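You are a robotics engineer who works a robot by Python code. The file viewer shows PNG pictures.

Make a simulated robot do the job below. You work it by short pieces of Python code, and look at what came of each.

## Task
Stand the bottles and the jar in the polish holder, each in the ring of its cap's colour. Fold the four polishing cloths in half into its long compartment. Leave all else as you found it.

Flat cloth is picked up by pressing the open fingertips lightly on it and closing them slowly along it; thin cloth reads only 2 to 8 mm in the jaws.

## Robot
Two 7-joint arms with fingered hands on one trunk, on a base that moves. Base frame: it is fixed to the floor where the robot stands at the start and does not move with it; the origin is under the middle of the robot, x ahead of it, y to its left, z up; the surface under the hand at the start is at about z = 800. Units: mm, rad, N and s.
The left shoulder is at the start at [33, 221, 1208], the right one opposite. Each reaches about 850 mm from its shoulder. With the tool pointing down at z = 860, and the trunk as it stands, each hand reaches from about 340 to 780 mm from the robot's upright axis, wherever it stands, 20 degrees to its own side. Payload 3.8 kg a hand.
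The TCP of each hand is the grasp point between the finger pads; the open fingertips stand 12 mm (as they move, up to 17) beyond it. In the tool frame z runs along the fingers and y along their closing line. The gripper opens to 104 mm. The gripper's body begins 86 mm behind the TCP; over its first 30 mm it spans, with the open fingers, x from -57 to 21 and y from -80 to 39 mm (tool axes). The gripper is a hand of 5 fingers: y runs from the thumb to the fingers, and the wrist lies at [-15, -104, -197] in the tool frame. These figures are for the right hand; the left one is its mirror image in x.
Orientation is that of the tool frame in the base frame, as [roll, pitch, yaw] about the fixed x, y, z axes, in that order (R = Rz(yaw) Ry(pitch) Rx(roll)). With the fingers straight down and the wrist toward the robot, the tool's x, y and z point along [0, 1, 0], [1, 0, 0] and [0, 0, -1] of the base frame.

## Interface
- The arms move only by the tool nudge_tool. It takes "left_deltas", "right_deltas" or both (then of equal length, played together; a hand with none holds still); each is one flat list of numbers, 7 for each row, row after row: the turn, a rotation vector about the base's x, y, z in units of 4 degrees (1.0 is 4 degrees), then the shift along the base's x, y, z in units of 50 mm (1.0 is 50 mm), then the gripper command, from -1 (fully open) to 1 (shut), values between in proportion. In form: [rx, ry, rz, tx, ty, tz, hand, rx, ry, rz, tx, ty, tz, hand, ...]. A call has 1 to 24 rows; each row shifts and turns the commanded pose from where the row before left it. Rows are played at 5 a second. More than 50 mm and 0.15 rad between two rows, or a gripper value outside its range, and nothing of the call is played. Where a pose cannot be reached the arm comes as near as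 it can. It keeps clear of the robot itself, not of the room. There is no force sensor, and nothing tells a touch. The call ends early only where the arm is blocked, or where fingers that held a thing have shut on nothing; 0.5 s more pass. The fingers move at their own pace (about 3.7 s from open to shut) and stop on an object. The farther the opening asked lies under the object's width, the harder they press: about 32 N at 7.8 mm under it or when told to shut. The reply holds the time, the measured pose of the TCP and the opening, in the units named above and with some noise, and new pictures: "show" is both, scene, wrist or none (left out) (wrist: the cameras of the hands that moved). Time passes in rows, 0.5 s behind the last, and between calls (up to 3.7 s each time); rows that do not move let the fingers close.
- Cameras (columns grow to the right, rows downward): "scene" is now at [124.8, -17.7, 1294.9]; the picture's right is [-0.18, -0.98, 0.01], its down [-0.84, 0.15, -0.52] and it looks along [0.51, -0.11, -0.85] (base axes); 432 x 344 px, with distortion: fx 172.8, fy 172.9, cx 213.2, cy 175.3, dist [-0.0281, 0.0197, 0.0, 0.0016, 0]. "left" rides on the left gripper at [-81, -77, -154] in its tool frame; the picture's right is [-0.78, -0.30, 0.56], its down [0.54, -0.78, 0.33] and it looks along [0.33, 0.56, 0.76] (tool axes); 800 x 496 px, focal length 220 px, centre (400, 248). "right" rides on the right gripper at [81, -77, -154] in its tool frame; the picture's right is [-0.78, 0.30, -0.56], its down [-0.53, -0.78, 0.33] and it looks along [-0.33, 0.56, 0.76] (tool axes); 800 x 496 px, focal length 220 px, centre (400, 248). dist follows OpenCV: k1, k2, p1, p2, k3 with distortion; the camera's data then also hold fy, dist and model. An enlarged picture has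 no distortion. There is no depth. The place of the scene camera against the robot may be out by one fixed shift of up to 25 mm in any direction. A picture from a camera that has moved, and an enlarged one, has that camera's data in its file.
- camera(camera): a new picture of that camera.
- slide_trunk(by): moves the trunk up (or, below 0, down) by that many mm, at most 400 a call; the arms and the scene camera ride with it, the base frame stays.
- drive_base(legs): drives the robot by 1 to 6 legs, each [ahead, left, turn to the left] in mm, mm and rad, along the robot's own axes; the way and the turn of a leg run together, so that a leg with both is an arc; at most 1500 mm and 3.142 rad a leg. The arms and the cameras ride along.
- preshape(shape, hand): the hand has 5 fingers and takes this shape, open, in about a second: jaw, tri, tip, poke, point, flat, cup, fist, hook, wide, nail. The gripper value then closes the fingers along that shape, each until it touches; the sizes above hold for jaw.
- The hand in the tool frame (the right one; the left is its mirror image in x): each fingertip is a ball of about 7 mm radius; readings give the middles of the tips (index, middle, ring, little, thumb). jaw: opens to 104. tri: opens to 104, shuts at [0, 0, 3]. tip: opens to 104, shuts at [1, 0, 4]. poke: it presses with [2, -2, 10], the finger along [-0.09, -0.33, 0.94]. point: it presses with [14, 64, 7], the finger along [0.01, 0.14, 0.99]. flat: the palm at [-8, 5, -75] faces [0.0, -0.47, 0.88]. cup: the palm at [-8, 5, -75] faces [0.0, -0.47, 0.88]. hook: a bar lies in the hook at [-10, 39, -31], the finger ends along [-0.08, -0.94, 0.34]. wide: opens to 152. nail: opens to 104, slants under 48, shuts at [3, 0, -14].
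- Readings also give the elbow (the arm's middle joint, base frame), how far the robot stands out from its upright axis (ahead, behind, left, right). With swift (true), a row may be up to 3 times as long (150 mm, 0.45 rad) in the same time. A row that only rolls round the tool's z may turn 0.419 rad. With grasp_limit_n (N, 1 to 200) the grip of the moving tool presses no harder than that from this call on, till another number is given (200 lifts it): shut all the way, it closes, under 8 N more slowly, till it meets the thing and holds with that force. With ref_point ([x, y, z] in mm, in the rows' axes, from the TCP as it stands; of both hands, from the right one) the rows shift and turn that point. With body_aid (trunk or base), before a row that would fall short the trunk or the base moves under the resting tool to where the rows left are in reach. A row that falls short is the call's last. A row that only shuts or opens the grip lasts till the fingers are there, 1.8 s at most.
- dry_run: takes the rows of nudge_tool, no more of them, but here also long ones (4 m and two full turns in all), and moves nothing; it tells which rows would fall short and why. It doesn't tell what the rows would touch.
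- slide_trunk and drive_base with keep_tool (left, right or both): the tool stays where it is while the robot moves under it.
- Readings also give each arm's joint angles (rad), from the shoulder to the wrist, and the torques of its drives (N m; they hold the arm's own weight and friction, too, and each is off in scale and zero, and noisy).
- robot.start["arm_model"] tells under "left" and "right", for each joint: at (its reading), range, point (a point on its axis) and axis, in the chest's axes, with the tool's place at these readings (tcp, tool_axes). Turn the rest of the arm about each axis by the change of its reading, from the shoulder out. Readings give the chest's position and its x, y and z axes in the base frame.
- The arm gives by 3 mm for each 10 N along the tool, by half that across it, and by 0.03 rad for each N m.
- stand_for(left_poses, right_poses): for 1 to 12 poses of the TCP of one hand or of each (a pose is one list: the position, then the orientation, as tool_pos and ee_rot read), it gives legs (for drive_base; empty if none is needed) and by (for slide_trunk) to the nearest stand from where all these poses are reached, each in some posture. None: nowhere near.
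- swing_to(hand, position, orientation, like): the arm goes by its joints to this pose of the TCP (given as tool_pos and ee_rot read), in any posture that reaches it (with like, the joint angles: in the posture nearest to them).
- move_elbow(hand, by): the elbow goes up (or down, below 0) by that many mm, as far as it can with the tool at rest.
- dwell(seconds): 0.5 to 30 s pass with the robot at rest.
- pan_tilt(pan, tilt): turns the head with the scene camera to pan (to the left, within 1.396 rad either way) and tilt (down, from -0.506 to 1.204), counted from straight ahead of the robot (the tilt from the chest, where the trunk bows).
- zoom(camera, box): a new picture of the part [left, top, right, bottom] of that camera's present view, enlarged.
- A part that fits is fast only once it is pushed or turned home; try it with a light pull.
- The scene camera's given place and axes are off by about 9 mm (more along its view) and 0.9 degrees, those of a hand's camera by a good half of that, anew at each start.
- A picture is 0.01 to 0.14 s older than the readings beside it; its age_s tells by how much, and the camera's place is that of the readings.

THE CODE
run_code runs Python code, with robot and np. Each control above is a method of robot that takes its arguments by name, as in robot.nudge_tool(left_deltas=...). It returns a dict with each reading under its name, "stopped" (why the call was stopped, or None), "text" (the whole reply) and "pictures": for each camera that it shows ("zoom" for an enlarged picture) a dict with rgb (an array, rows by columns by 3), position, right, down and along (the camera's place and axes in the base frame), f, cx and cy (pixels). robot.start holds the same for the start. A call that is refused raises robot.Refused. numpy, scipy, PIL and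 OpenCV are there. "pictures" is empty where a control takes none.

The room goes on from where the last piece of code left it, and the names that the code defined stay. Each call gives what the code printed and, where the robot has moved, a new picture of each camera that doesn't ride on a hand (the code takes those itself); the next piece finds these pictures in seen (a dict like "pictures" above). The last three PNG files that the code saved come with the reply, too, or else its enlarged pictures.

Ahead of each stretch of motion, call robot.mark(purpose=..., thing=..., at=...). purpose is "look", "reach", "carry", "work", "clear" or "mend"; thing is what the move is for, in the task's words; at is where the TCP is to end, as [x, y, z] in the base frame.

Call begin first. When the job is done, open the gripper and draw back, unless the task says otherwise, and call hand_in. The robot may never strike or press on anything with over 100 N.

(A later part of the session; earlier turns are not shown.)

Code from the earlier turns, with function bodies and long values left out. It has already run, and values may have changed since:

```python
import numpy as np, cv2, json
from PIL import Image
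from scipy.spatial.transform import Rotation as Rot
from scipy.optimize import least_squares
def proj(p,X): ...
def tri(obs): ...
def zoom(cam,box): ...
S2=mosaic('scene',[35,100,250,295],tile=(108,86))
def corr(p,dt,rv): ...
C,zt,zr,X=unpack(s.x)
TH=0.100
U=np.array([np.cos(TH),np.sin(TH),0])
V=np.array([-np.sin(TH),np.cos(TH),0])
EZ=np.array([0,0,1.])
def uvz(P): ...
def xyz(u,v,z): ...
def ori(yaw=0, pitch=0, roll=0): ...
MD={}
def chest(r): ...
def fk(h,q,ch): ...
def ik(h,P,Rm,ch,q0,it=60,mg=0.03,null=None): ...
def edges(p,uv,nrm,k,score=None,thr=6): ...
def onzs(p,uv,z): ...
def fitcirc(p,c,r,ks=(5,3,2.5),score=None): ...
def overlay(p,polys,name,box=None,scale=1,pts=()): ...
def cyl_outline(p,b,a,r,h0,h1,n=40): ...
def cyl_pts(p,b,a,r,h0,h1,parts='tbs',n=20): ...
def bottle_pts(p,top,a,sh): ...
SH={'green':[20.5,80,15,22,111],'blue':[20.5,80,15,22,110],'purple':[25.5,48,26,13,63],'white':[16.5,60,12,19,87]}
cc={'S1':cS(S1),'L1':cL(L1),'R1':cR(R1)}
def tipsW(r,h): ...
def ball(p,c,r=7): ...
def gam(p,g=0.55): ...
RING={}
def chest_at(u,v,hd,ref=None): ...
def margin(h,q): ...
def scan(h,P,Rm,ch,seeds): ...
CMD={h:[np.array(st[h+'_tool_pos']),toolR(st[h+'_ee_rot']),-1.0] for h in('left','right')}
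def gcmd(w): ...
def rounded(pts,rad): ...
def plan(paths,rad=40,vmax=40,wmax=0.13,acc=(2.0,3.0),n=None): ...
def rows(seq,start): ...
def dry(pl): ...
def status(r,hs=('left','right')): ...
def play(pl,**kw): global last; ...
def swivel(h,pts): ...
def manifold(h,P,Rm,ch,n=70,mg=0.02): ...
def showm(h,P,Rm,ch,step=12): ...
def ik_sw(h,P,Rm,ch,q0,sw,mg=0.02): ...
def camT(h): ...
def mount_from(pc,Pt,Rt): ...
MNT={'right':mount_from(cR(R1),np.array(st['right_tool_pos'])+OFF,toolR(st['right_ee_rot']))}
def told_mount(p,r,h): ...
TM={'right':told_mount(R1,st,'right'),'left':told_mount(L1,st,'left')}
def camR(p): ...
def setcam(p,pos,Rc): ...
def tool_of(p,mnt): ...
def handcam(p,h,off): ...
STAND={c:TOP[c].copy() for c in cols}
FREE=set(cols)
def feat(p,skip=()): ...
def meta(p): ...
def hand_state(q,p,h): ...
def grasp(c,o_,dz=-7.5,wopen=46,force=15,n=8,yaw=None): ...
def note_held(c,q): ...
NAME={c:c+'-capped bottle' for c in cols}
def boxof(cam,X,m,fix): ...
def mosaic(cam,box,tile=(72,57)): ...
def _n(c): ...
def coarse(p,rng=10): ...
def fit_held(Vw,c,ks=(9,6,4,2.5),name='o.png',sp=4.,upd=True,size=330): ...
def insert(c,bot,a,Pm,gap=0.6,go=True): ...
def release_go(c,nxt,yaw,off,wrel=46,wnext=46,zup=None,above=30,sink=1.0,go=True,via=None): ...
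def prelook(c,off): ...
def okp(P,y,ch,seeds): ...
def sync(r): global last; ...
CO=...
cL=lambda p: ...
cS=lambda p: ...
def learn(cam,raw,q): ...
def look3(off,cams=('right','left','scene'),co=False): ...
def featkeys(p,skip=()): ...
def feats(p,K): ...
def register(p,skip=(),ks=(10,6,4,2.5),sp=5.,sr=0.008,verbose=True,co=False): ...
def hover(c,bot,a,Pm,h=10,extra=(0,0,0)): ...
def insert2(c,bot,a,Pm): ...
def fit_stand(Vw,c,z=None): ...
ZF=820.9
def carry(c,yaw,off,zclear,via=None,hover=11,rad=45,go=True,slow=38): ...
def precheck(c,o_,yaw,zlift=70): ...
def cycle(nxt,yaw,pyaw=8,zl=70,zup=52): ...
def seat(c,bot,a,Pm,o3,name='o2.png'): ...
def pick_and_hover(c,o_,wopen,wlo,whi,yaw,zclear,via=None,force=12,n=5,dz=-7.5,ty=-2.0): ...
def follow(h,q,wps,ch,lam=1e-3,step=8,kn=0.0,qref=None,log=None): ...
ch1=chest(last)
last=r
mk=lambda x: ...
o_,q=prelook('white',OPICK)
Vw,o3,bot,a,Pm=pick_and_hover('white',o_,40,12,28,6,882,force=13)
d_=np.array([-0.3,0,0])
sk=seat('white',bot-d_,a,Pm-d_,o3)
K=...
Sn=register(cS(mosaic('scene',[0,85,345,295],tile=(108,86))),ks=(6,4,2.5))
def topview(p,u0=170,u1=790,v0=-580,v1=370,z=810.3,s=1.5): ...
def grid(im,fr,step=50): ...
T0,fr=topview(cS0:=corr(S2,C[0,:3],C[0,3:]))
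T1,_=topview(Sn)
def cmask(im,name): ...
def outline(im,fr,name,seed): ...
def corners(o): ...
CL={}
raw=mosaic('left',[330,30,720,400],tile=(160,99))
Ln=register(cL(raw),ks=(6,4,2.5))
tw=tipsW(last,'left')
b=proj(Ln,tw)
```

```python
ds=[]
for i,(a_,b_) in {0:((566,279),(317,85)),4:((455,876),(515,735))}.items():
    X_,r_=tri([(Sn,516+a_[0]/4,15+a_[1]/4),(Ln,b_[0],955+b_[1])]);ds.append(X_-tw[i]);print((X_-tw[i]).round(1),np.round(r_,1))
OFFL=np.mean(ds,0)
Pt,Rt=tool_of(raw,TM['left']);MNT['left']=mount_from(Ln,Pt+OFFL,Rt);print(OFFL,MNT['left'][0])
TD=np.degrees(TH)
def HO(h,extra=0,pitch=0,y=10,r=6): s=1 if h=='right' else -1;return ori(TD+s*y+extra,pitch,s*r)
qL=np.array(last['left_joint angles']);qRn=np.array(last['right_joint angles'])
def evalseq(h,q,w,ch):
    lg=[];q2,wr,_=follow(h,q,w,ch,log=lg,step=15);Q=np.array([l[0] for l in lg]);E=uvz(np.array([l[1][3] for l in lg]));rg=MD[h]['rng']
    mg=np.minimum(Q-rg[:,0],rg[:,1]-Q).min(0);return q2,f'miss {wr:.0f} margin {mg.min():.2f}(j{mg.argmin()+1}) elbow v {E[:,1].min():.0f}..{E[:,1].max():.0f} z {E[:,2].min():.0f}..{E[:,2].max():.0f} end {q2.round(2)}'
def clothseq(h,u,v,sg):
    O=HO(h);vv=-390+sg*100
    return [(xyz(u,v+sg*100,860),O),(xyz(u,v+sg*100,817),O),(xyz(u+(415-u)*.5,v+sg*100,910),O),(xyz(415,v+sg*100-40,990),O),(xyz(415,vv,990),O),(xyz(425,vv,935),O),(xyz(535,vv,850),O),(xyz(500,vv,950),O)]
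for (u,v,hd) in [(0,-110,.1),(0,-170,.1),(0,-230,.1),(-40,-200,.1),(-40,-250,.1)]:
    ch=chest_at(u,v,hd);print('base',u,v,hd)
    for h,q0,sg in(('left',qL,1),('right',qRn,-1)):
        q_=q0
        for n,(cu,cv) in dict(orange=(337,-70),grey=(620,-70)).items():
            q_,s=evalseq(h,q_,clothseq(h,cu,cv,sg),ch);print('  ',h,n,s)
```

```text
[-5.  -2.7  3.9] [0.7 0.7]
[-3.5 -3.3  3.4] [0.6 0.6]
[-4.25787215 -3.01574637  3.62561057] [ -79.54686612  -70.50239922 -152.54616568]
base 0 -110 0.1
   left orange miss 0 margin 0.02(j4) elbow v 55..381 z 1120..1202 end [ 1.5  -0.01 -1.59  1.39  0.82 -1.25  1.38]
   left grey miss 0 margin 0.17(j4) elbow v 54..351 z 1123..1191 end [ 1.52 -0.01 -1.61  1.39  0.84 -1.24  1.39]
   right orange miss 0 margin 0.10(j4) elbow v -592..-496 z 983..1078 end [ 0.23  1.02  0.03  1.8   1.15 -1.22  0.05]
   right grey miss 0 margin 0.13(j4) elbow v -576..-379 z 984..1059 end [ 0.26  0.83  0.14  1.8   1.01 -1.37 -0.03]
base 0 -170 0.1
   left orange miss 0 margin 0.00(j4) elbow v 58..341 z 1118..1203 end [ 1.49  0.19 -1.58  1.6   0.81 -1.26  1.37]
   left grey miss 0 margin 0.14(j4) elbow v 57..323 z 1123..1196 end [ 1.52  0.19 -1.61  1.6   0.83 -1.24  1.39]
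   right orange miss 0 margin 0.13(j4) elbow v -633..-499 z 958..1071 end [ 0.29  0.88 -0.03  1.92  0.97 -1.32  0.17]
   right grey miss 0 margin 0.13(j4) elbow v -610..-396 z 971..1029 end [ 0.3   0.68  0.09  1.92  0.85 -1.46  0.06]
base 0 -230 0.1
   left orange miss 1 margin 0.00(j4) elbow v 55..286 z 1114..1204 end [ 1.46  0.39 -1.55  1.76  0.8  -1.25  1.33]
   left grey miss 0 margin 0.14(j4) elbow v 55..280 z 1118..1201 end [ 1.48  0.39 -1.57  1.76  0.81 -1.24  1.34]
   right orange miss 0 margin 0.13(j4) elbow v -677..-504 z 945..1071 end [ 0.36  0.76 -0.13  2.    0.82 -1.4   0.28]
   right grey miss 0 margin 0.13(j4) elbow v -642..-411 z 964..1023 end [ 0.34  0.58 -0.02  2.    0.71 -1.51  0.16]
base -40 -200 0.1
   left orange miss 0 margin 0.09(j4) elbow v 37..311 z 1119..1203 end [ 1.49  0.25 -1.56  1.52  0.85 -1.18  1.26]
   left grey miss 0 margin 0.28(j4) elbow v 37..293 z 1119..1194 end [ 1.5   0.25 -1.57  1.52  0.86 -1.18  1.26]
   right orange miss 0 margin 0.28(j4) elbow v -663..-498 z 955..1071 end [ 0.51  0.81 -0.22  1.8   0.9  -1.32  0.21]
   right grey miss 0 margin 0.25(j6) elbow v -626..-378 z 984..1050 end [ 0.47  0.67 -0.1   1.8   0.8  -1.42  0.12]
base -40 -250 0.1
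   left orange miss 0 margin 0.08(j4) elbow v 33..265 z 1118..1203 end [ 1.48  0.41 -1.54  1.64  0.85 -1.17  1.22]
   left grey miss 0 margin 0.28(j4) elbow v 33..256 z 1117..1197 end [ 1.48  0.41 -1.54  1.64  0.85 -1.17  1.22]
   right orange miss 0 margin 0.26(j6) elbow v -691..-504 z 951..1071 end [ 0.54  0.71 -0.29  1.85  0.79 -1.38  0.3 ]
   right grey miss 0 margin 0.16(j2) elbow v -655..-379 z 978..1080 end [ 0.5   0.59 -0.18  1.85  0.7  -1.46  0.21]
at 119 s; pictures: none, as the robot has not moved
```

```python
# left elbow during the step, in the model
q_=qL.copy();Pl,Rl,_,_=fk('left',qL,ch1)
for f in np.linspace(0,1,8)[1:]:
    q_,ep,er,pts=ik('left',Pl,Rl,chest_at(-40*f,-110-140*f,0.105),q_);print(uvz(pts[3]).round(0),round(ep,1),end=' ')
print()
P0,Rs,_=CMD['right'];g=gcmd(42)
robot.mark(purpose='clear',thing=NAME['white'],at=list(map(float,P0+[-110,30,62])))
keep=list(CMD['right']);CMD['right']=[P0,Rs,g]
pl=plan({'right':[(P0+[0,0,55],Rs,g),(P0+[-110,30,62],Rs,g)]},rad=18,vmax=36);CMD['right']=keep
seq={'right':[(P0,Rs,g)]+pl['right']};t=dry(seq);print(t.split('\n')[0]);assert t.startswith('every');play(seq)
robot.mark(purpose='reach',thing='orange polishing cloth',at=list(map(float,xyz(335,-170,815))))
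r=robot.drive_base(legs=[[-41,-139,-0.003]],keep_tool='both');sync(r)
print(uvz(np.r_[r['robot x, y, heading'][:2],0]),uvz(r['left_elbow']))
```

```text
[ 264.  262. 1207.] 0.0 [ 246.  259. 1206.] 0.0 [ 227.  254. 1205.] 0.0 [ 208.  247. 1205.] 0.0 [ 188.  239. 1204.] 0.0 [ 169.  230. 1204.] 0.0 [ 150.  219. 1204.] 0.0 
every row is in reach
right [559.7, -416.8, 959.0] err [-1.3  0.6  0.5] [-0.2 -0.2  0. ] open 39.6 elbow [160.0, -591.0, 1127.0] q [0.471, 1.265, -0.393, 1.915, 1.004, -1.08, 0.511] tq [7.95, 9.86, 8.21, 2.24, -0.24, 0.34, 0.03]
t 122.2 stopped None chest [5.8, -109.0, 1210.9] base [12.3, -109.7, 0.105]
left [428.5, -42.9, 1059.2] err [0. 0. 0.] [0. 0. 0.] open 103.6 elbow [128.9, 234.1, 1203.0] q [1.578, 1.098, -1.337, 2.22, 1.091, -1.374, 1.035] tq [8.91, 0.86, 5.24, -1.9, -1.06, 0.61, 0.15]
right [559.1, -417.4, 958.6] err [0. 0. 0.] [0. 0. 0.] open 39.6 elbow [216.0, -651.1, 1058.9] q [0.771, 0.812, -0.632, 1.871, 0.663, -1.384, 0.663] tq [10.24, 5.31, 7.06, 4.95, -0.44, 0.43, 0.05]
t 125.8 stopped None chest [-21.0, -252.0, 1210.9] base [-11.7, -250.7, 0.103]
[ -36.66978629 -248.27949326    0.        ] [ 151.62703974  220.06194769 1203.        ]
at 126 s; pictures: scene
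```

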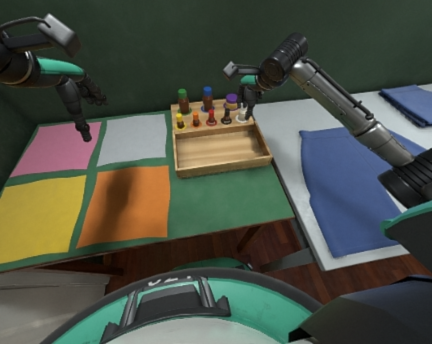

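```python
from scipy.ndimage import gaussian_filter1d
ZC=810.3
def polyfeat(o,step=12):
    o=gaussian_filter1d(o,3,axis=0,mode='wrap');t=np.roll(o,-4,0)-np.roll(o,4,0);t/=np.linalg.norm(t,axis=1)[:,None]
    cs=np.array(list(corners(o).values()));k=np.min(np.linalg.norm(o[:,None]-cs[None],axis=2),1)>7
    o,t=o[k][::step],t[k][::step]
    return o[:,:1]*U+o[:,1:]*V+ZC*EZ,t[:,:1]*U+t[:,1:]*V
def linefeat(p,P,Tn):
    uv=proj(p,P);t=proj(p,P+0.2*Tn)-uv;nr=np.stack([t[:,1],-t[:,0]],1);return uv,nr/np.linalg.norm(nr,axis=1)[:,None]
def snap(P,Tn,ps,k=3,z=ZC):
    acc=[]
    for p in ps:
        uv,nr=linefeat(p,P,Tn);e,ok=edges(p,uv,nr,k,thr=8);X=onzs(p,e,z);N=np.cross(Tn,EZ);d=((X-P)*N).sum(1);d[~ok]=np.nan;acc.append(d)
    import warnings
    with warnings.catch_warnings():
        warnings.simplefilter('ignore');d=np.nanmedian(acc,0)
    ok=np.isfinite(d);return (P+np.cross(Tn,EZ)*np.nan_to_num(d)[:,None])[ok],Tn[ok]
LINES={}
refs=[Sn,cS0,cc['L1'],cc['R1']]
CL['grey']=outline(T0,fr,'grey',(560,-130))
for n in CL:
    P,Tn=polyfeat(CL[n])
    if n=='grey':
        w=uvz(P);k=~((w[:,0]>505)&(w[:,1]<40)&(w[:,1]>-180)&(w[:,0]<735));k&=~((w[:,0]>700)&(w[:,1]<-60)&(w[:,1]>-170));P,Tn=P[k],Tn[k]
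    LINES[n]=snap(P,Tn,refs);print(n,len(LINES[n][0]))
for n,(a_,b_) in dict(near=((197.5,320),(198,-550)),far=((761.5,325),(763,-215)),lft=((210,335),(750,335))).items():
    w=np.linspace(a_,b_,50);P=w[:,:1]*U+w[:,1:]*V+809.5*EZ;Tn=np.tile((P[-1]-P[0])/np.linalg.norm(P[-1]-P[0]),(50,1))
    Q,_=snap(P,Tn,[Sn,cS0],k=3,z=809.5);w=uvz(Q);i=0 if n!='lft' else 1
    cf=least_squares(lambda x:x[0]+x[1]*w[:,1-i]-w[:,i],[np.median(w[:,i]),0],loss='cauchy',f_scale=.4).x;print(n,cf.round(4))
    w=uvz(P);w[:,i]=cf[0]+cf[1]*w[:,1-i];LINES[n]=(w[:,:1]*U+w[:,1:2]*V+809.5*EZ,Tn)
_fk0,_f0=featkeys,feats
def featkeys(p,skip=()):
    K=_fk0(p,skip);H,W=p['rgb'].shape[:2]
    for n,(P,Tn) in LINES.items():
        if n in skip: continue
        uv=proj(p,P);k=((P-p['position'])@p['along']>60)&(uv[:,0]>0)&(uv[:,0]<W)&(uv[:,1]>0)&(uv[:,1]<H)
        if k.sum()>2:K.append(('l',(P[k],Tn[k])))
    return K
def feats(p,K): return _f0(p,[k for k in K if k[0]!='l'])+[linefeat(p,*k[1])+(None,) for k in K if k[0]=='l']
def scene_now(box=(0,80,300,290),co=False,skip=()):
    raw=mosaic('scene',list(box),tile=(108,86));q=register(cS(raw),ks=(9,5,2.5),co=co,skip=skip);learn('scene',raw,q);return q
Sn2=scene_now(co=True);print(CO['scene'])
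overlay(Sn2,[],'o.png',pts=[Sn2['_uv']]);
def midline(o,inb=22):
    cs=corners(o);L_=(cs['FL']+cs['NL'])/2;R_=(cs['FR']+cs['NR'])/2;e=(L_-R_)/np.linalg.norm(L_-R_);n=np.array([e[1],-e[0]]);c=(L_+R_)/2
    s=(o-c)@e;t=(o-c)@n;side=np.abs(t)<12;sl,sr=s[side&(s>0)].mean()-inb,s[side&(s<0)].mean()+inb
    tm=lambda s0:(t[(abs(s-s0)<15)&(t>100)].max()+t[(abs(s-s0)<15)&(t<-100)].min())/2
    tmid=tm(0)*0.3
    return {'left':c+e*sl+n*(0.7*tm(sl)+tmid),'right':c+e*sr+n*(0.7*tm(sr)+tmid)},np.degrees(np.arctan2(n[1],n[0]))
G,ang=midline(CL['orange']);print(G,ang)
OFFH={'left':np.array([-4.3,-3.,3.6]),'right':np.array([-4.,1.,4.2])}
ch2=chest(last)
w={h:[(xyz(G[h][0]+(25 if h=='right' else 0),G[h][1]-(25 if h=='right' else 0),900 if h=='right' else 890)-OFFH[h],HO(h,ang,1.3),gcmd(46)),(xyz(*G[h],845)-OFFH[h],HO(h,ang,1.3),gcmd(46))] for h in G}
pl=plan(w,rad=35,vmax=36);print(len(pl['left']),dry(pl))
for h in G: print(h,evalseq(h,last[h+'_joint angles'],[x[:2] for x in w[h]],ch2)[1])
def camgap(pl):
    cc_=lambda h,s:s[0]+s[1]@np.array([85 if h=='right' else -85,-83,-163.])
    return [int(np.linalg.norm(cc_('left',a_)-cc_('right',b_))) for a_,b_ in zip(pl['left'],pl['right'])]
print(camgap(pl))
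```

```text
orange 99
grey 102
yellow 84
pink 114
near [ 1.981797e+02 -5.000000e-04]
far [ 7.643726e+02 -3.900000e-03]
lft [ 3.361659e+02 -1.600000e-03]
reg [-1.8  2.  -0.2] [-0.   -0.1  -0.02] n 732 inl 729 med 0.26
[array([-13.16766782, -17.89539192,  14.56975663]), array([ 0.00070916, -0.01904815, -0.00100014])]
{'left': array([342.06888993,  30.40619394]), 'right': array([ 331.0483212 , -173.93311649])} -2.823258074842724
14 every row is in reach
left fingertips at the last pose, as now bent (base frame): [[398.0, 54.0, 841.0], [402.0, 71.0, 838.0], [405.0, 88.0, 840.0], [403.0, 105.0, 857.0], [283.0, 75.0, 838.0]]
right fingertips at the last pose, as now bent (base frame): [[377.0, -125.0, 837.0], [381.0, -143.0, 836.0], [350.0, -173.0, 893.0], [351.0, -184.0, 898.0], [323.0, -147.0, 836.0]]
left miss 0 margin 0.16(j4) elbow v 227..266 z 1191..1204 end [ 1.16  1.57 -1.68  2.22  0.69 -0.52  0.9 ]
right miss 0 margin 0.39(j4) elbow v -667..-533 z 962..1055 end [ 0.58  0.31 -1.2   2.01  0.02 -1.51  1.18]
[261, 249, 233, 218, 204, 190, 176, 163, 151, 137, 125, 114, 108, 105]
at 126 s; pictures: scene, o.png
```

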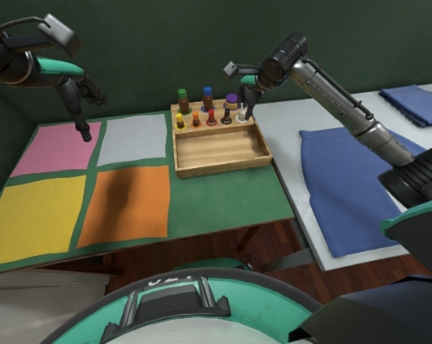

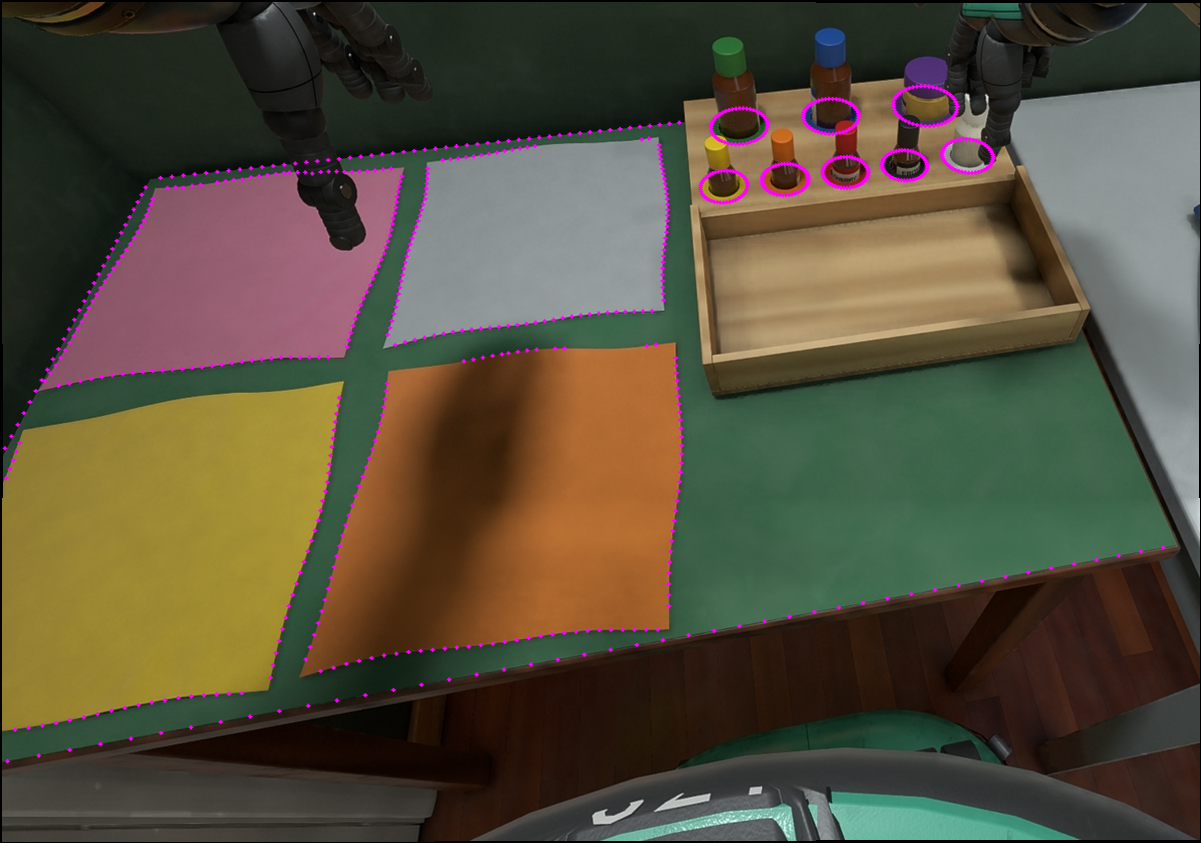

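```python
Pp=xyz(*G['left'],890)-OFFH['left'];Op=HO('left',ang,1.3);qa=np.array(last['left_joint angles'])
for sw in(-88,-70,-55,-45):
    q1,e=ik_sw('left',Pp,Op,ch2,[0.5,1.0,-0.7,2.2,0.8,-1.1,0.6],sw);print(sw,q1.round(2),round(e,2),'swing path',[uvz(fk('left',qa+(q1-qa)*t,ch2)[0]).round(0).tolist() for t in(.25,.5,.75)])
    q_=q1;O=HO('left')
    for n,w_ in dict(orange=clothseq('left',337,-70,1),grey=clothseq('left',620,-70,1),yellow=[(xyz(335,110,900),O),(xyz(335,110,815),O),(xyz(345,-150,815),O),(xyz(345,-150,860),O)]+clothseq('left',345,-60,1),pink=[(xyz(617,105,900),O),(xyz(617,105,815),O),(xyz(560,-150,815),O),(xyz(560,-150,860),O)]+clothseq('left',560,-60,1)).items():
        q_,s=evalseq('left',q_,w_,ch2);print('    ',n,s)
```

```text
-88 [ 2.2   1.71 -2.55  2.3   0.91 -0.68  0.66] 0.02 swing path [[421.0, -32.0, 1016.0], [406.0, 15.0, 972.0], [378.0, 40.0, 928.0]]
     orange miss 0 margin 0.00(j3) elbow v 4..265 z 1178..1303 end [ 1.93  0.31 -2.07  1.65  1.13 -0.84  1.47]
     grey miss 0 margin 0.27(j3) elbow v 6..254 z 1162..1299 end [ 1.91  0.31 -2.06  1.65  1.12 -0.85  1.47]
     yellow miss 0 margin 0.00(j3) elbow v 4..265 z 1144..1303 end [ 1.93  0.31 -2.07  1.65  1.13 -0.84  1.47]
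     pink miss 0 margin 0.00(j3) elbow v -9..253 z 1147..1331 end [ 2.02  0.25 -2.18  1.65  1.19 -0.76  1.53]
-70 [ 2.2   1.71 -2.55  2.3   0.91 -0.68  0.66] 0.06 swing path [[421.0, -32.0, 1016.0], [406.0, 15.0, 972.0], [378.0, 40.0, 928.0]]
     orange miss 0 margin 0.00(j3) elbow v 4..265 z 1178..1303 end [ 1.93  0.31 -2.07  1.65  1.13 -0.84  1.47]
     grey miss 0 margin 0.27(j3) elbow v 6..254 z 1162..1299 end [ 1.91  0.31 -2.06  1.65  1.12 -0.85  1.47]
     yellow miss 0 margin 0.00(j3) elbow v 4..265 z 1144..1303 end [ 1.93  0.31 -2.07  1.65  1.13 -0.84  1.47]
     pink miss 0 margin 0.00(j3) elbow v -9..253 z 1147..1331 end [ 2.02  0.25 -2.18  1.65  1.19 -0.76  1.53]
-55 [ 2.2   1.71 -2.55  2.3   0.91 -0.68  0.66] 0.1 swing path [[421.0, -31.0, 1016.0], [405.0, 15.0, 972.0], [378.0, 40.0, 928.0]]
     orange miss 0 margin 0.00(j3) elbow v 4..265 z 1178..1303 end [ 1.93  0.31 -2.07  1.65  1.13 -0.84  1.47]
     grey miss 0 margin 0.27(j3) elbow v 6..254 z 1162..1299 end [ 1.91  0.31 -2.06  1.65  1.12 -0.85  1.47]
     yellow miss 0 margin 0.00(j3) elbow v 4..265 z 1144..1303 end [ 1.93  0.31 -2.07  1.65  1.13 -0.84  1.47]
     pink miss 0 margin 0.00(j3) elbow v -9..253 z 1147..1331 end [ 2.02  0.25 -2.18  1.65  1.19 -0.76  1.53]
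-45 [ 2.2   1.71 -2.55  2.3   0.91 -0.68  0.65] 0.13 swing path [[421.0, -31.0, 1016.0], [405.0, 15.0, 972.0], [378.0, 41.0, 928.0]]
     orange miss 0 margin 0.00(j3) elbow v 4..265 z 1178..1303 end [ 1.93  0.31 -2.07  1.65  1.13 -0.84  1.47]
     grey miss 0 margin 0.27(j3) elbow v 6..254 z 1162..1299 end [ 1.91  0.31 -2.06  1.65  1.12 -0.85  1.47]
     yellow miss 0 margin 0.00(j3) elbow v 4..265 z 1144..1303 end [ 1.93  0.31 -2.07  1.65  1.13 -0.84  1.47]
     pink miss 0 margin 0.00(j3) elbow v -9..253 z 1147..1331 end [ 2.02  0.25 -2.18  1.65  1.19 -0.76  1.53]
at 126 s; pictures: none, as the robot has not moved
```

```python
showm('left',Pp,Op,ch2,step=9)
print(swivel('left',fk('left',qa,ch2)[2]))
def ik_sw(h,P,Rm,ch,q0,sw,mg=0.02):
    m=MD[h];q=ik(h,P,Rm,ch,q0)[0]
    def f(q):
        p,Rr,pts,_=fk(h,q,ch);return np.r_[(P-p)/3,100*Rot.from_matrix(Rm@Rr.T).as_rotvec(),0.3*(swivel(h,pts)-sw)]
    s=least_squares(f,np.clip(q,m['rng'][:,0]+mg+1e-3,m['rng'][:,1]-mg-1e-3),bounds=(m['rng'][:,0]+mg,m['rng'][:,1]-mg));return s.x,np.linalg.norm(s.fun[:6])
def leftjob(q_):
    O=HO('left')
    for n,w_ in dict(orange=clothseq('left',337,-70,1),grey=clothseq('left',620,-70,1),yellow=[(xyz(335,110,900),O),(xyz(335,110,815),O),(xyz(345,-150,815),O),(xyz(345,-150,860),O)]+clothseq('left',345,-60,1),pink=[(xyz(617,105,900),O),(xyz(617,105,815),O),(xyz(560,-150,815),O),(xyz(560,-150,860),O)]+clothseq('left',560,-60,1)).items():
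        q_,s=evalseq('left',q_,w_,ch2);print('    ',n,s)
for sw in(-70,-55):
    q1,e=ik_sw('left',Pp,Op,ch2,[0.0,1.0,-0.3,2.2,0.8,-1.1,0.6],sw);print(sw,q1.round(2),round(e,2),'swing path',[uvz(fk('left',qa+(q1-qa)*t,ch2)[0]).round(0).tolist() for t in(.25,.5,.75)]);leftjob(q1)
print('as it is');leftjob(qa)
```

```text
-160 [-0.51  2.53 -0.26  2.3  -0.67 -0.39  2.98] [ 132.  161. 1387.]
    -159 [-0.5   2.51 -0.26  2.3   2.5   0.38 -0.2 ] [ 128.  165. 1385.]
    -149 [-0.45  2.36 -0.24  2.3   2.75  0.31 -0.56] [ 102.  194. 1368.]
    -138 [-0.38  2.18 -0.23  2.3   0.08 -0.28  1.98] [  68.  225. 1339.]
    -132 [-0.34  2.09 -0.24  2.3  -2.83  0.3  -1.45] [  52.  237. 1322.]
    -117 [-0.16  1.84 -0.33  2.3   0.73 -0.42  1.11] [   9.  259. 1268.]
    -108 [ 0.16  1.71 -0.59  2.3  -2.31  0.51 -2.24] [ -12.  264. 1234.]
    -107 [ 0.25  1.69 -0.67  2.3   0.84 -0.52  0.88] [ -14.  265. 1229.]
    -98 [ 1.72  1.66 -2.09  2.3  -2.24  0.62 -2.42] [ -33.  264. 1193.]
    -97 [ 1.89  1.67 -2.25  2.3   0.9  -0.64  0.71] [ -35.  263. 1188.]
    -72 [-0.45  1.09  0.24  2.3   0.91 -0.94  0.38] [ -71.  229. 1082.]
    -67 [-0.41  1.02  0.23  2.3  -2.24  1.   -2.82] [ -75.  218. 1064.]
    -55 [-0.33  0.82  0.24  2.3   0.86 -1.14  0.19] [ -79.  183. 1018.]
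    -41 [-0.26  0.59  0.27  2.3   0.79 -1.3   0.03] [-73. 134. 973.]
    -26 [-0.18  0.36  0.31  2.3   0.69 -1.44 -0.13] [-58.  78. 939.]
    -24 [-0.17  0.32  0.32  2.3  -2.47  1.47  2.98] [-54.  67. 935.]
    -11 [-0.1   0.12  0.37  2.3   0.57 -1.58 -0.31] [-32.  16. 919.]
    -10 [-0.09  0.11  0.38  2.3  -2.58  1.58  2.82] [-31.  13. 918.]
    3 [-0.   -0.09  0.45  2.3   0.43 -1.68 -0.5 ] [  0. -42. 915.]
    13 [ 0.08 -0.24  0.52  2.3   0.33 -1.74 -0.64] [ 26. -80. 921.]
    15 [ 0.1  -0.27  0.53  2.3  -2.84  1.75  2.47] [ 32. -88. 923.]
    23 [ 0.17 -0.38  0.6   2.3   0.21 -1.78 -0.79] [  54. -115.  934.]
    135 [ 2.2  -0.38  2.54  2.3   2.29  1.14  0.85] [ 254.  -95. 1331.]
    136 [ 2.2  -0.38  2.55  2.3  -0.86 -1.14 -2.3 ] [ 253.  -93. 1332.]
-84.73364516007408
-70 [-0.43  1.06  0.24  2.3   0.91 -0.96  0.36] 0.0 swing path [[409.0, -108.0, 1017.0], [398.0, -93.0, 976.0], [381.0, -43.0, 930.0]]
     orange miss 0 margin 0.22(j4) elbow v 1..234 z 1005..1076 end [ 0.94  0.22 -0.91  1.65  0.43 -1.46  0.82]
     grey miss 0 margin 0.28(j4) elbow v 10..241 z 1020..1113 end [ 1.    0.27 -0.98  1.65  0.49 -1.44  0.88]
     yellow miss 0 margin 0.17(j4) elbow v 18..266 z 1027..1299 end [ 1.08  0.31 -1.08  1.65  0.56 -1.4   0.95]
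     pink miss 0 margin 0.28(j4) elbow v 20..255 z 1031..1159 end [ 1.09  0.32 -1.1   1.65  0.58 -1.39  0.96]
-55 [-0.34  0.82  0.24  2.3   0.86 -1.14  0.19] 0.0 swing path [[408.0, -124.0, 1026.0], [400.0, -121.0, 993.0], [388.0, -68.0, 946.0]]
     orange miss 0 margin 0.22(j4) elbow v -9..196 z 989..1026 end [ 0.87  0.17 -0.83  1.65  0.37 -1.49  0.75]
     grey miss 0 margin 0.28(j4) elbow v 2..224 z 1007..1074 end [ 0.95  0.23 -0.92  1.65  0.44 -1.46  0.83]
     yellow miss 0 margin 0.17(j4) elbow v 14..266 z 1013..1321 end [ 1.03  0.29 -1.03  1.65  0.53 -1.42  0.91]
     pink miss 0 margin 0.28(j4) elbow v 16..253 z 1022..1149 end [ 1.06  0.3  -1.06  1.65  0.55 -1.41  0.93]
as it is
     orange miss 0 margin 0.15(j4) elbow v 34..266 z 1113..1200 end [ 1.45  0.41 -1.52  1.65  0.84 -1.18  1.21]
     grey miss 0 margin 0.28(j4) elbow v 34..256 z 1113..1196 end [ 1.45  0.41 -1.52  1.65  0.84 -1.18  1.21]
     yellow miss 0 margin 0.17(j4) elbow v 33..266 z 1118..1222 end [ 1.53  0.41 -1.6   1.65  0.88 -1.14  1.25]
     pink miss 0 margin 0.28(j4) elbow v 33..258 z 1118..1203 end [ 1.54  0.41 -1.62  1.65  0.89 -1.13  1.26]
at 126 s; pictures: none, as the robot has not moved
```

```python
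robot.mark(purpose='reach',thing='orange polishing cloth',at=list(map(float,xyz(*G['left'],819)-OFFH['left'])))
r=robot.preshape(shape='tri',hand='left');last=r
play(pl)
def handlook(h,off,skip=(),box=None,co=False):
    bx=box or ([60,20,500,470] if h=='right' else [300,20,740,470])
    raw=mosaic(h,bx,tile=(400,248));q=register(handcam(raw,h,off),ks=(14,8,4,2.5),skip=skip,sr=0.008,co=co);o,dR=hand_state(q,raw,h);return q,o
HV={}
for h in('left','right'):
    HV[h],OFFH[h]=handlook(h,OFFH[h]);overlay(HV[h],[ball(HV[h],t) for t in (tipsW(last,h)+OFFH[h])[[0,1,4]]],h+'.png',pts=[HV[h]['_uv']])
print(last['left_fingertips'],last['right_fingertips'])
```

```text
left [341.2, 67.7, 840.9] err [-0.4  0.3 -0.5] [-0.   0.1  0.1] open 45.2 elbow [-10.1, 264.9, 1192.0] q [1.1, 1.571, -1.62, 2.217, 0.689, -0.517, 0.906] tq [6.1, 5.13, 4.78, 0.94, -0.54, 0.58, 0.22]
right [351.0, -140.7, 840.1] err [ 0.2  0.3 -0.7] [-0.  -0.2 -0.1] open 43.2 elbow [193.0, -516.1, 962.0] q [0.576, 0.311, -1.194, 2.009, 0.012, -1.511, 1.176] tq [7.05, -3.26, 4.32, 8.63, -0.68, 0.22, 0.05]
t 130.1 stopped None chest [-20.7, -251.7, 1211.1] base [-11.7, -250.6, 0.103]
reg [ 0.9 -2.7  4. ] [ 0.14  0.21 -0.08] n 230 inl 218 med 0.47
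true-told [-3.9 -5.5  7.4] [ 0.14  0.21 -0.08]
reg [-1.6 -3.4  2.7] [ 0.05 -0.42  0.2 ] n 243 inl 240 med 0.31
true-told [-4.3 -1.9  7.6] [ 0.05 -0.42  0.2 ]
[[-8.5, 30.3, 4.5], [9.1, 30.2, 3.6], [25.3, -6.5, -54.9], [35.7, -8.9, -62.1], [0.8, -31.2, 3.0]] [[9.0, 30.4, 3.5], [-9.9, 30.1, 3.0], [-25.5, -6.9, -55.8], [-36.4, -8.2, -61.8], [0.0, -31.6, 2.3]]
at 130 s; pictures: scene, left.png, right.png
```

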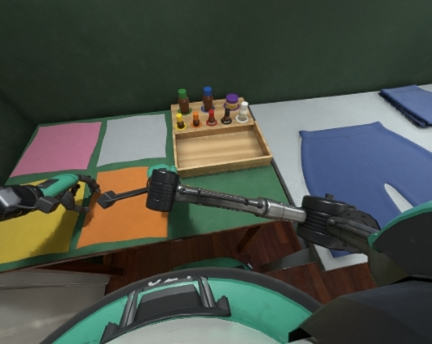

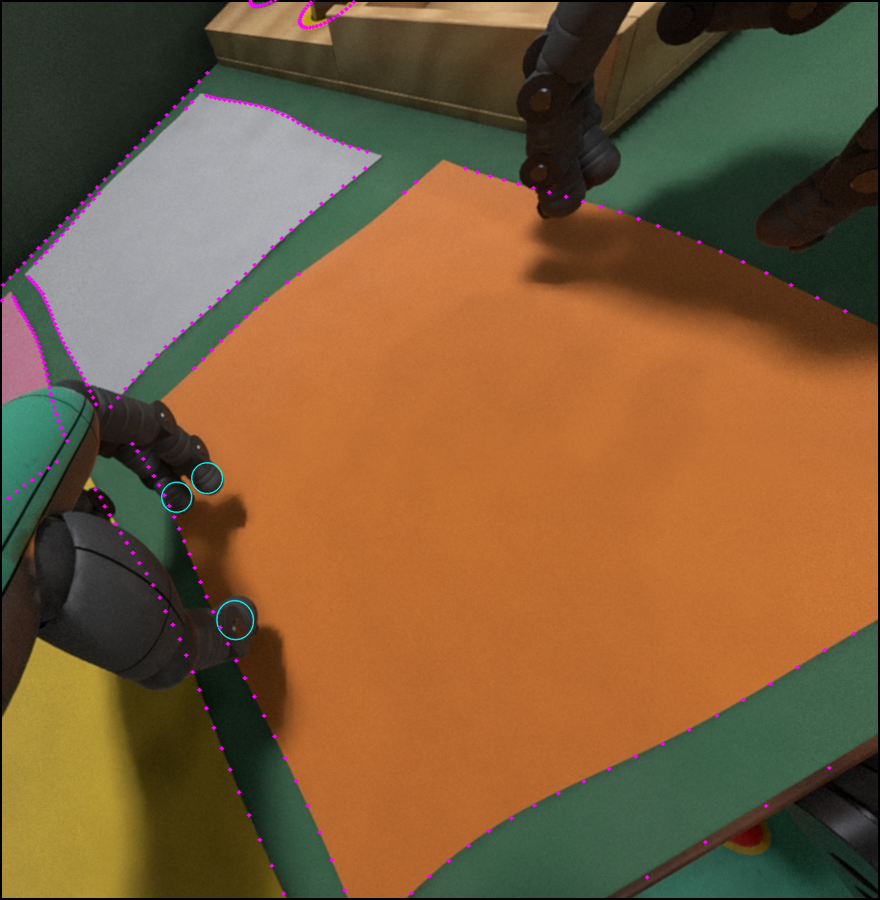

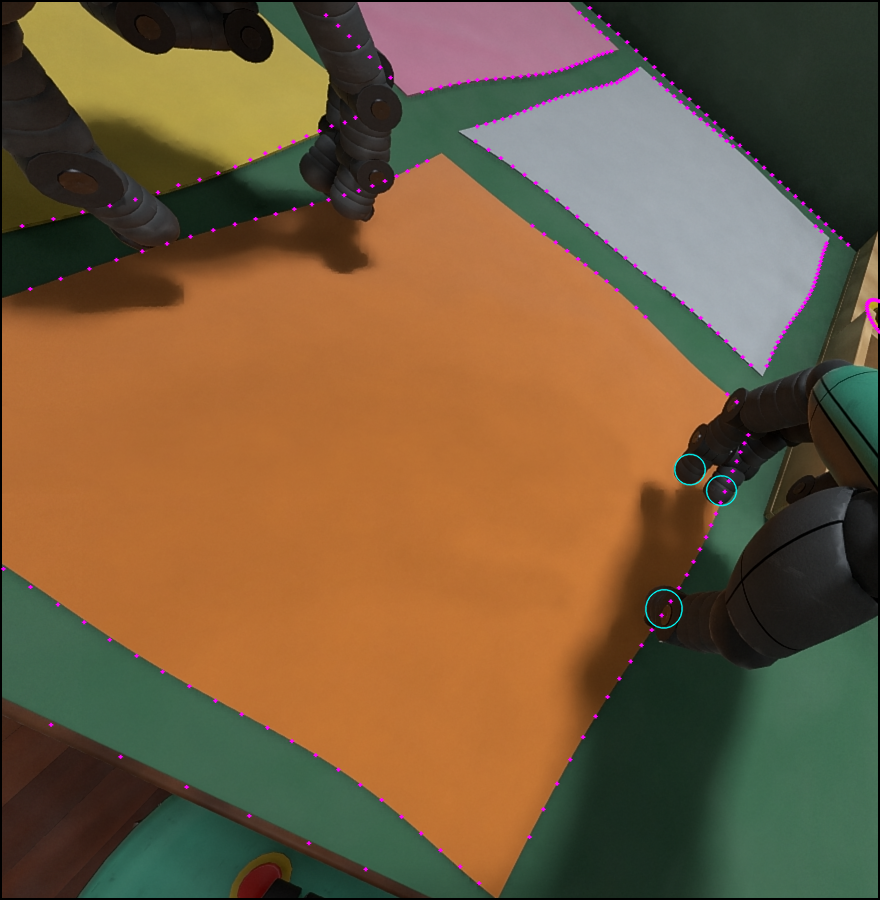

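```python
ims=[]
for h,o in(('left','right'),('right','left')):
    tw=(tipsW(last,o)+OFFH[o])[[0,1,4]];p0=robot.camera(camera=h)['pictures'][h]
    dt=np.array(HV[h]['position'])-p0['position'];rv=Rot.from_matrix(camR(HV[h])@camR(p0).T).as_rotvec()
    uv=proj(corr(p0,dt,rv),tw);c_=uv.mean(0);z=corr(zoom(h,[int(c_[0]-100),int(c_[1]-62),int(c_[0]+100),int(c_[1]+62)]),dt,rv)
    ims.append(overlay(gam(z),[ball(z,t) for t in tw],None));print(o,tw[:,2]-7-ZC)
Image.fromarray(np.hstack(ims)).save('o.png')
```

```text
right [28.63177022 27.17775016 27.25981344]
left [28.1099685  27.15804978 27.30612094]
at 130 s; pictures: o.png
```

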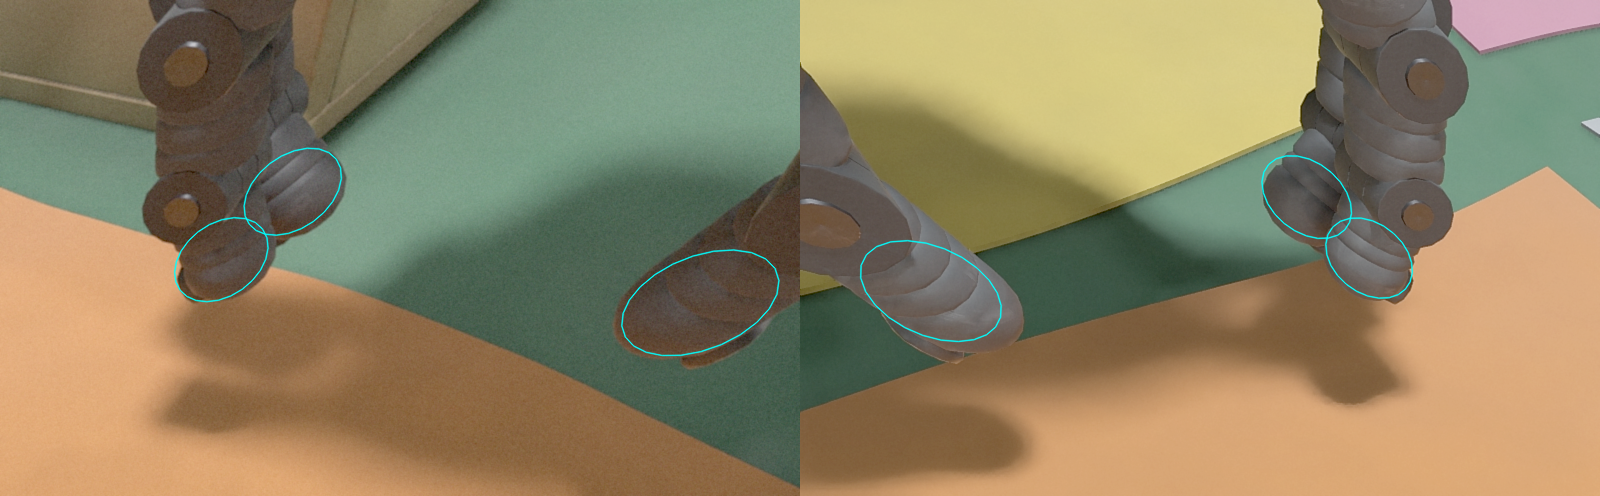

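```python
def force(h,r0,r1):
    p,Rr,pts,axs=fk(h,r1[h+'_joint angles'],chest(r1));J=np.cross(axs,(p-pts)/1000)
    dt=np.array(r1[h+'_joint torques'])-np.array(r0[h+'_joint torques']);w=1/np.array([.5,.5,.4,.4,.12,.12,.06])
    return -np.linalg.lstsq(J*w[:,None],dt*w,rcond=None)[0]
def touch(G,press=1.5,zc=ZC,n=6):
    w={}
    for h in G:
        P0,Rs,g=CMD[h];tw=(tipsW(last,h)+OFFH[h])[[0,1,4]];hgt=(tw[:,2]-7-zc).min()
        e=np.array(last[h+'_tool_pos'])+OFFH[h];d=xyz(*G[h],0)-e;d[2]=-(hgt+press)
        w[h]=[(P0+d*[1,1,0.55],Rs,g),(P0+d,Rs,g)]
    r0=last;r=play(plan(w,rad=8,n=n))
    for h in G: print(h,'force',force(h,r0,r).round(1),r[h+'_fingertips'])
    return r0
robot.mark(purpose='reach',thing='orange polishing cloth',at=list(map(float,xyz(*G['left'],819)-OFFH['left'])))
r_free=touch(G)
def pair(name='o.png',box={'left':[300,120,700,400],'right':[100,120,500,400]},g=0.7):
    ims=[gam(zoom(h,box[h]),g)['rgb'] for h in('left','right')];Image.fromarray(np.hstack(ims)).save(name)
def cross(name='o2.png'):
    ims=[]
    for h,o in(('left','right'),('right','left')):
        tw=(tipsW(last,o)+OFFH[o])[[0,1,4]];p0=handcam(robot.camera(camera=h)['pictures'][h],h,OFFH[h])
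        c_=proj(p0,tw).mean(0);c_=np.clip(c_,[130,81],[670,415]);ims.append(gam(zoom(h,[int(c_[0]-130),int(c_[1]-81),int(c_[0]+130),int(c_[1]+81)]),0.65)['rgb'])
    Image.fromarray(np.hstack(ims)).save(name)
cross()
```

```text
left [342.0, 69.5, 814.9] err [ 0.3 -0.1  2.2] [0.1 0.1 0.2] open 45.2 elbow [1.0, 263.8, 1182.0] q [1.056, 1.52, -1.641, 2.154, 0.586, -0.475, 0.983] tq [4.4, 5.34, 3.58, -0.36, -0.58, 0.29, 0.11]
right [351.0, -138.3, 811.2] err [ 0.2  0.1 -0.9] [ 0.1 -0.2 -0. ] open 46.2 elbow [185.0, -516.0, 957.1] q [0.546, 0.311, -1.215, 1.941, -0.024, -1.435, 1.194] tq [6.8, -2.12, 3.97, 7.89, -0.68, 0.11, 0.07]
t 132.4 stopped None chest [-21.4, -252.2, 1211.1] base [-11.7, -250.6, 0.103]
left force [-1.6 -0.4  5.3] [[-8.5, 30.3, 4.5], [8.6, 28.8, 4.2], [25.3, -6.5, -54.9], [35.7, -8.9, -62.1], [0.8, -31.2, 3.0]]
right force [-1.  -0.1  2.2] [[9.0, 30.4, 3.5], [-9.9, 30.1, 3.0], [-25.5, -6.9, -55.8], [-36.4, -8.2, -61.8], [-0.2, -32.2, 2.6]]
at 132 s; pictures: scene, o2.png
```

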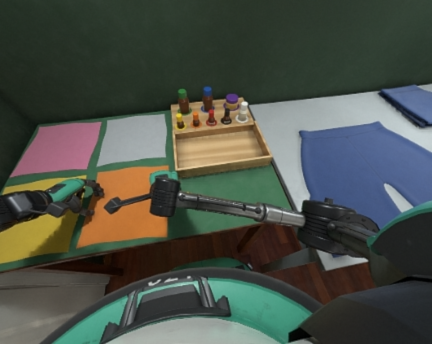

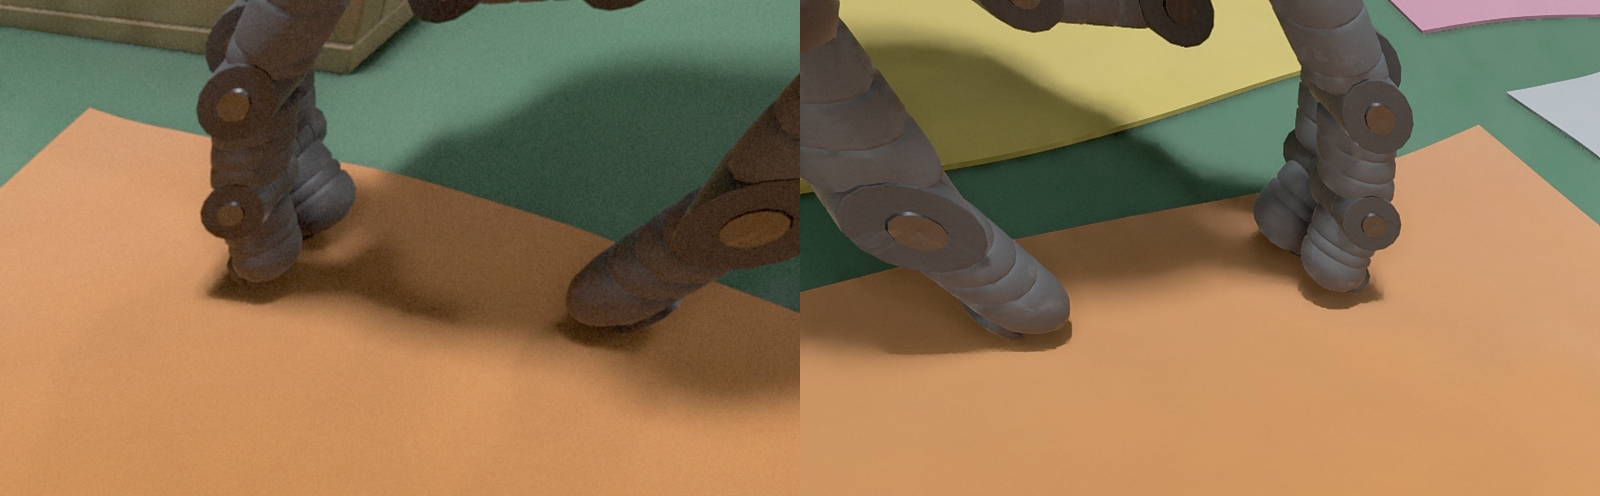

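```python
def pinch(hs=('left','right'),dz=None,w0=46,force_n=25):
    dz=dz or {};seq={}
    for h in hs:
        P0,Rs,g=CMD[h];P1=P0+[0,0,dz.get(h,0)]
        seq[h]=([(P1,Rs,g),(P1,Rs,g)] if dz else [])+[(P1,Rs,gcmd(w)) for w in np.linspace(w0,14,7)[1:]]+[(P1,Rs,1.0)]
    r=play(seq,grasp_limit_n=force_n)
    for h in hs: print(h,'force',force(h,r_free,r).round(1),r[h+'_fingertips'])
robot.mark(purpose='work',thing='orange polishing cloth',at=list(map(float,CMD['left'][0])))
pinch(dz={'right':-2.3})
cross();pair()
```

```text
STOPPED time_s: 137.4
left_tool_pos: [343.2, 69.2, 814.9]
left_ee_rot: [3.115, 0.103, 1.444]
left_opening: 0.0
left_shape: tri
left_fingertips: [[-8.9, 3.6, 4.2], [9.4, 2.4, 3.0], [24.2, -6.8, -62.8], [35.8, -7.6, -68.7], [-0.1, 0.3, 2.7]]
left_joint angles: [1.054, 1.52, -1.641, 2.155, 0.574, -0.471, 0.99]
left_joint torques: [5.45, 5.66, 4.63, 0.71, -0.55, 0.5, 0.18]
left_elbow: [1.0, 263.8, 1182.0]
right_tool_pos: [352.5, -138.0, 810.9]
right_ee_rot: [3.112, -0.103, 1.799]
right_opening: 0.0
right_shape: tri
right_fingertips: [[9.6, 1.9, 4.0], [-8.9, 1.1, 3.1], [-24.1, -7.5, -59.9], [-36.1, -7.6, -66.0], [0.3, 3.9, 2.2]]
right_joint angles: [0.546, 0.311, -1.215, 1.941, -0.03, -1.431, 1.194]
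right_joint torques: [6.35, -2.22, 4.0, 7.78, -0.68, 0.19, 0.06]
right_elbow: [185.0, -516.0, 957.1]
left joints allow a turn about the tool's z of: [0.0, -2.443]
right joints allow a turn about the tool's z of: [1.047, -4.189]
trunk travel left (down, up): [-283.0, 174.0]
robot x, y, heading: [-11.8, -250.6, 0.103]
stands out: [430.0, 350.0, 580.0, 340.0]
chest position: [-21.0, -251.5, 1211.0]
chest axes: [[0.9915, 0.1026, -0.0806], [-0.1029, 0.9947, -0.0003], [0.0802, 0.0086, 0.9967]]
head pan, tilt: [-0.185, 0.941]
stopped in row 9 (right hand): the held thing left the tool; the commanded pose is now the measured one
left [343.2, 69.2, 814.9] err [ 1.5 -0.4  2.2] [ 0.1 -0.2 -0. ] open 0.0 elbow [1.0, 263.8, 1182.0] q [1.054, 1.52, -1.641, 2.155, 0.574, -0.471, 0.99] tq [5.45, 5.66, 4.63, 0.71, -0.55, 0.5, 0.18]
right [352.5, -138.0, 810.9] err [1.7 0.4 1.1] [-0.  -0.4 -0. ] open 0.0 elbow [185.0, -516.0, 957.1] q [0.546, 0.311, -1.215, 1.941, -0.03, -1.431, 1.194] tq [6.35, -2.22, 4.0, 7.78, -0.68, 0.19, 0.06]
t 137.4 stopped stopped in row 9 (right hand): the held thing left the tool; the commanded pose is now the measured one chest [-21.0, -251.5, 1211.0] base [-11.8, -250.6, 0.103]
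left force [ 0.6 -0.5  0. ] [[-8.9, 3.6, 4.2], [9.4, 2.4, 3.0], [24.2, -6.8, -62.8], [35.8, -7.6, -68.7], [-0.1, 0.3, 2.7]]
right force [-1.2 -0.6  2.8] [[9.6, 1.9, 4.0], [-8.9, 1.1, 3.1], [-24.1, -7.5, -59.9], [-36.1, -7.6, -66.0], [0.3, 3.9, 2.2]]
at 139 s; pictures: scene, o2.png, o.png
```

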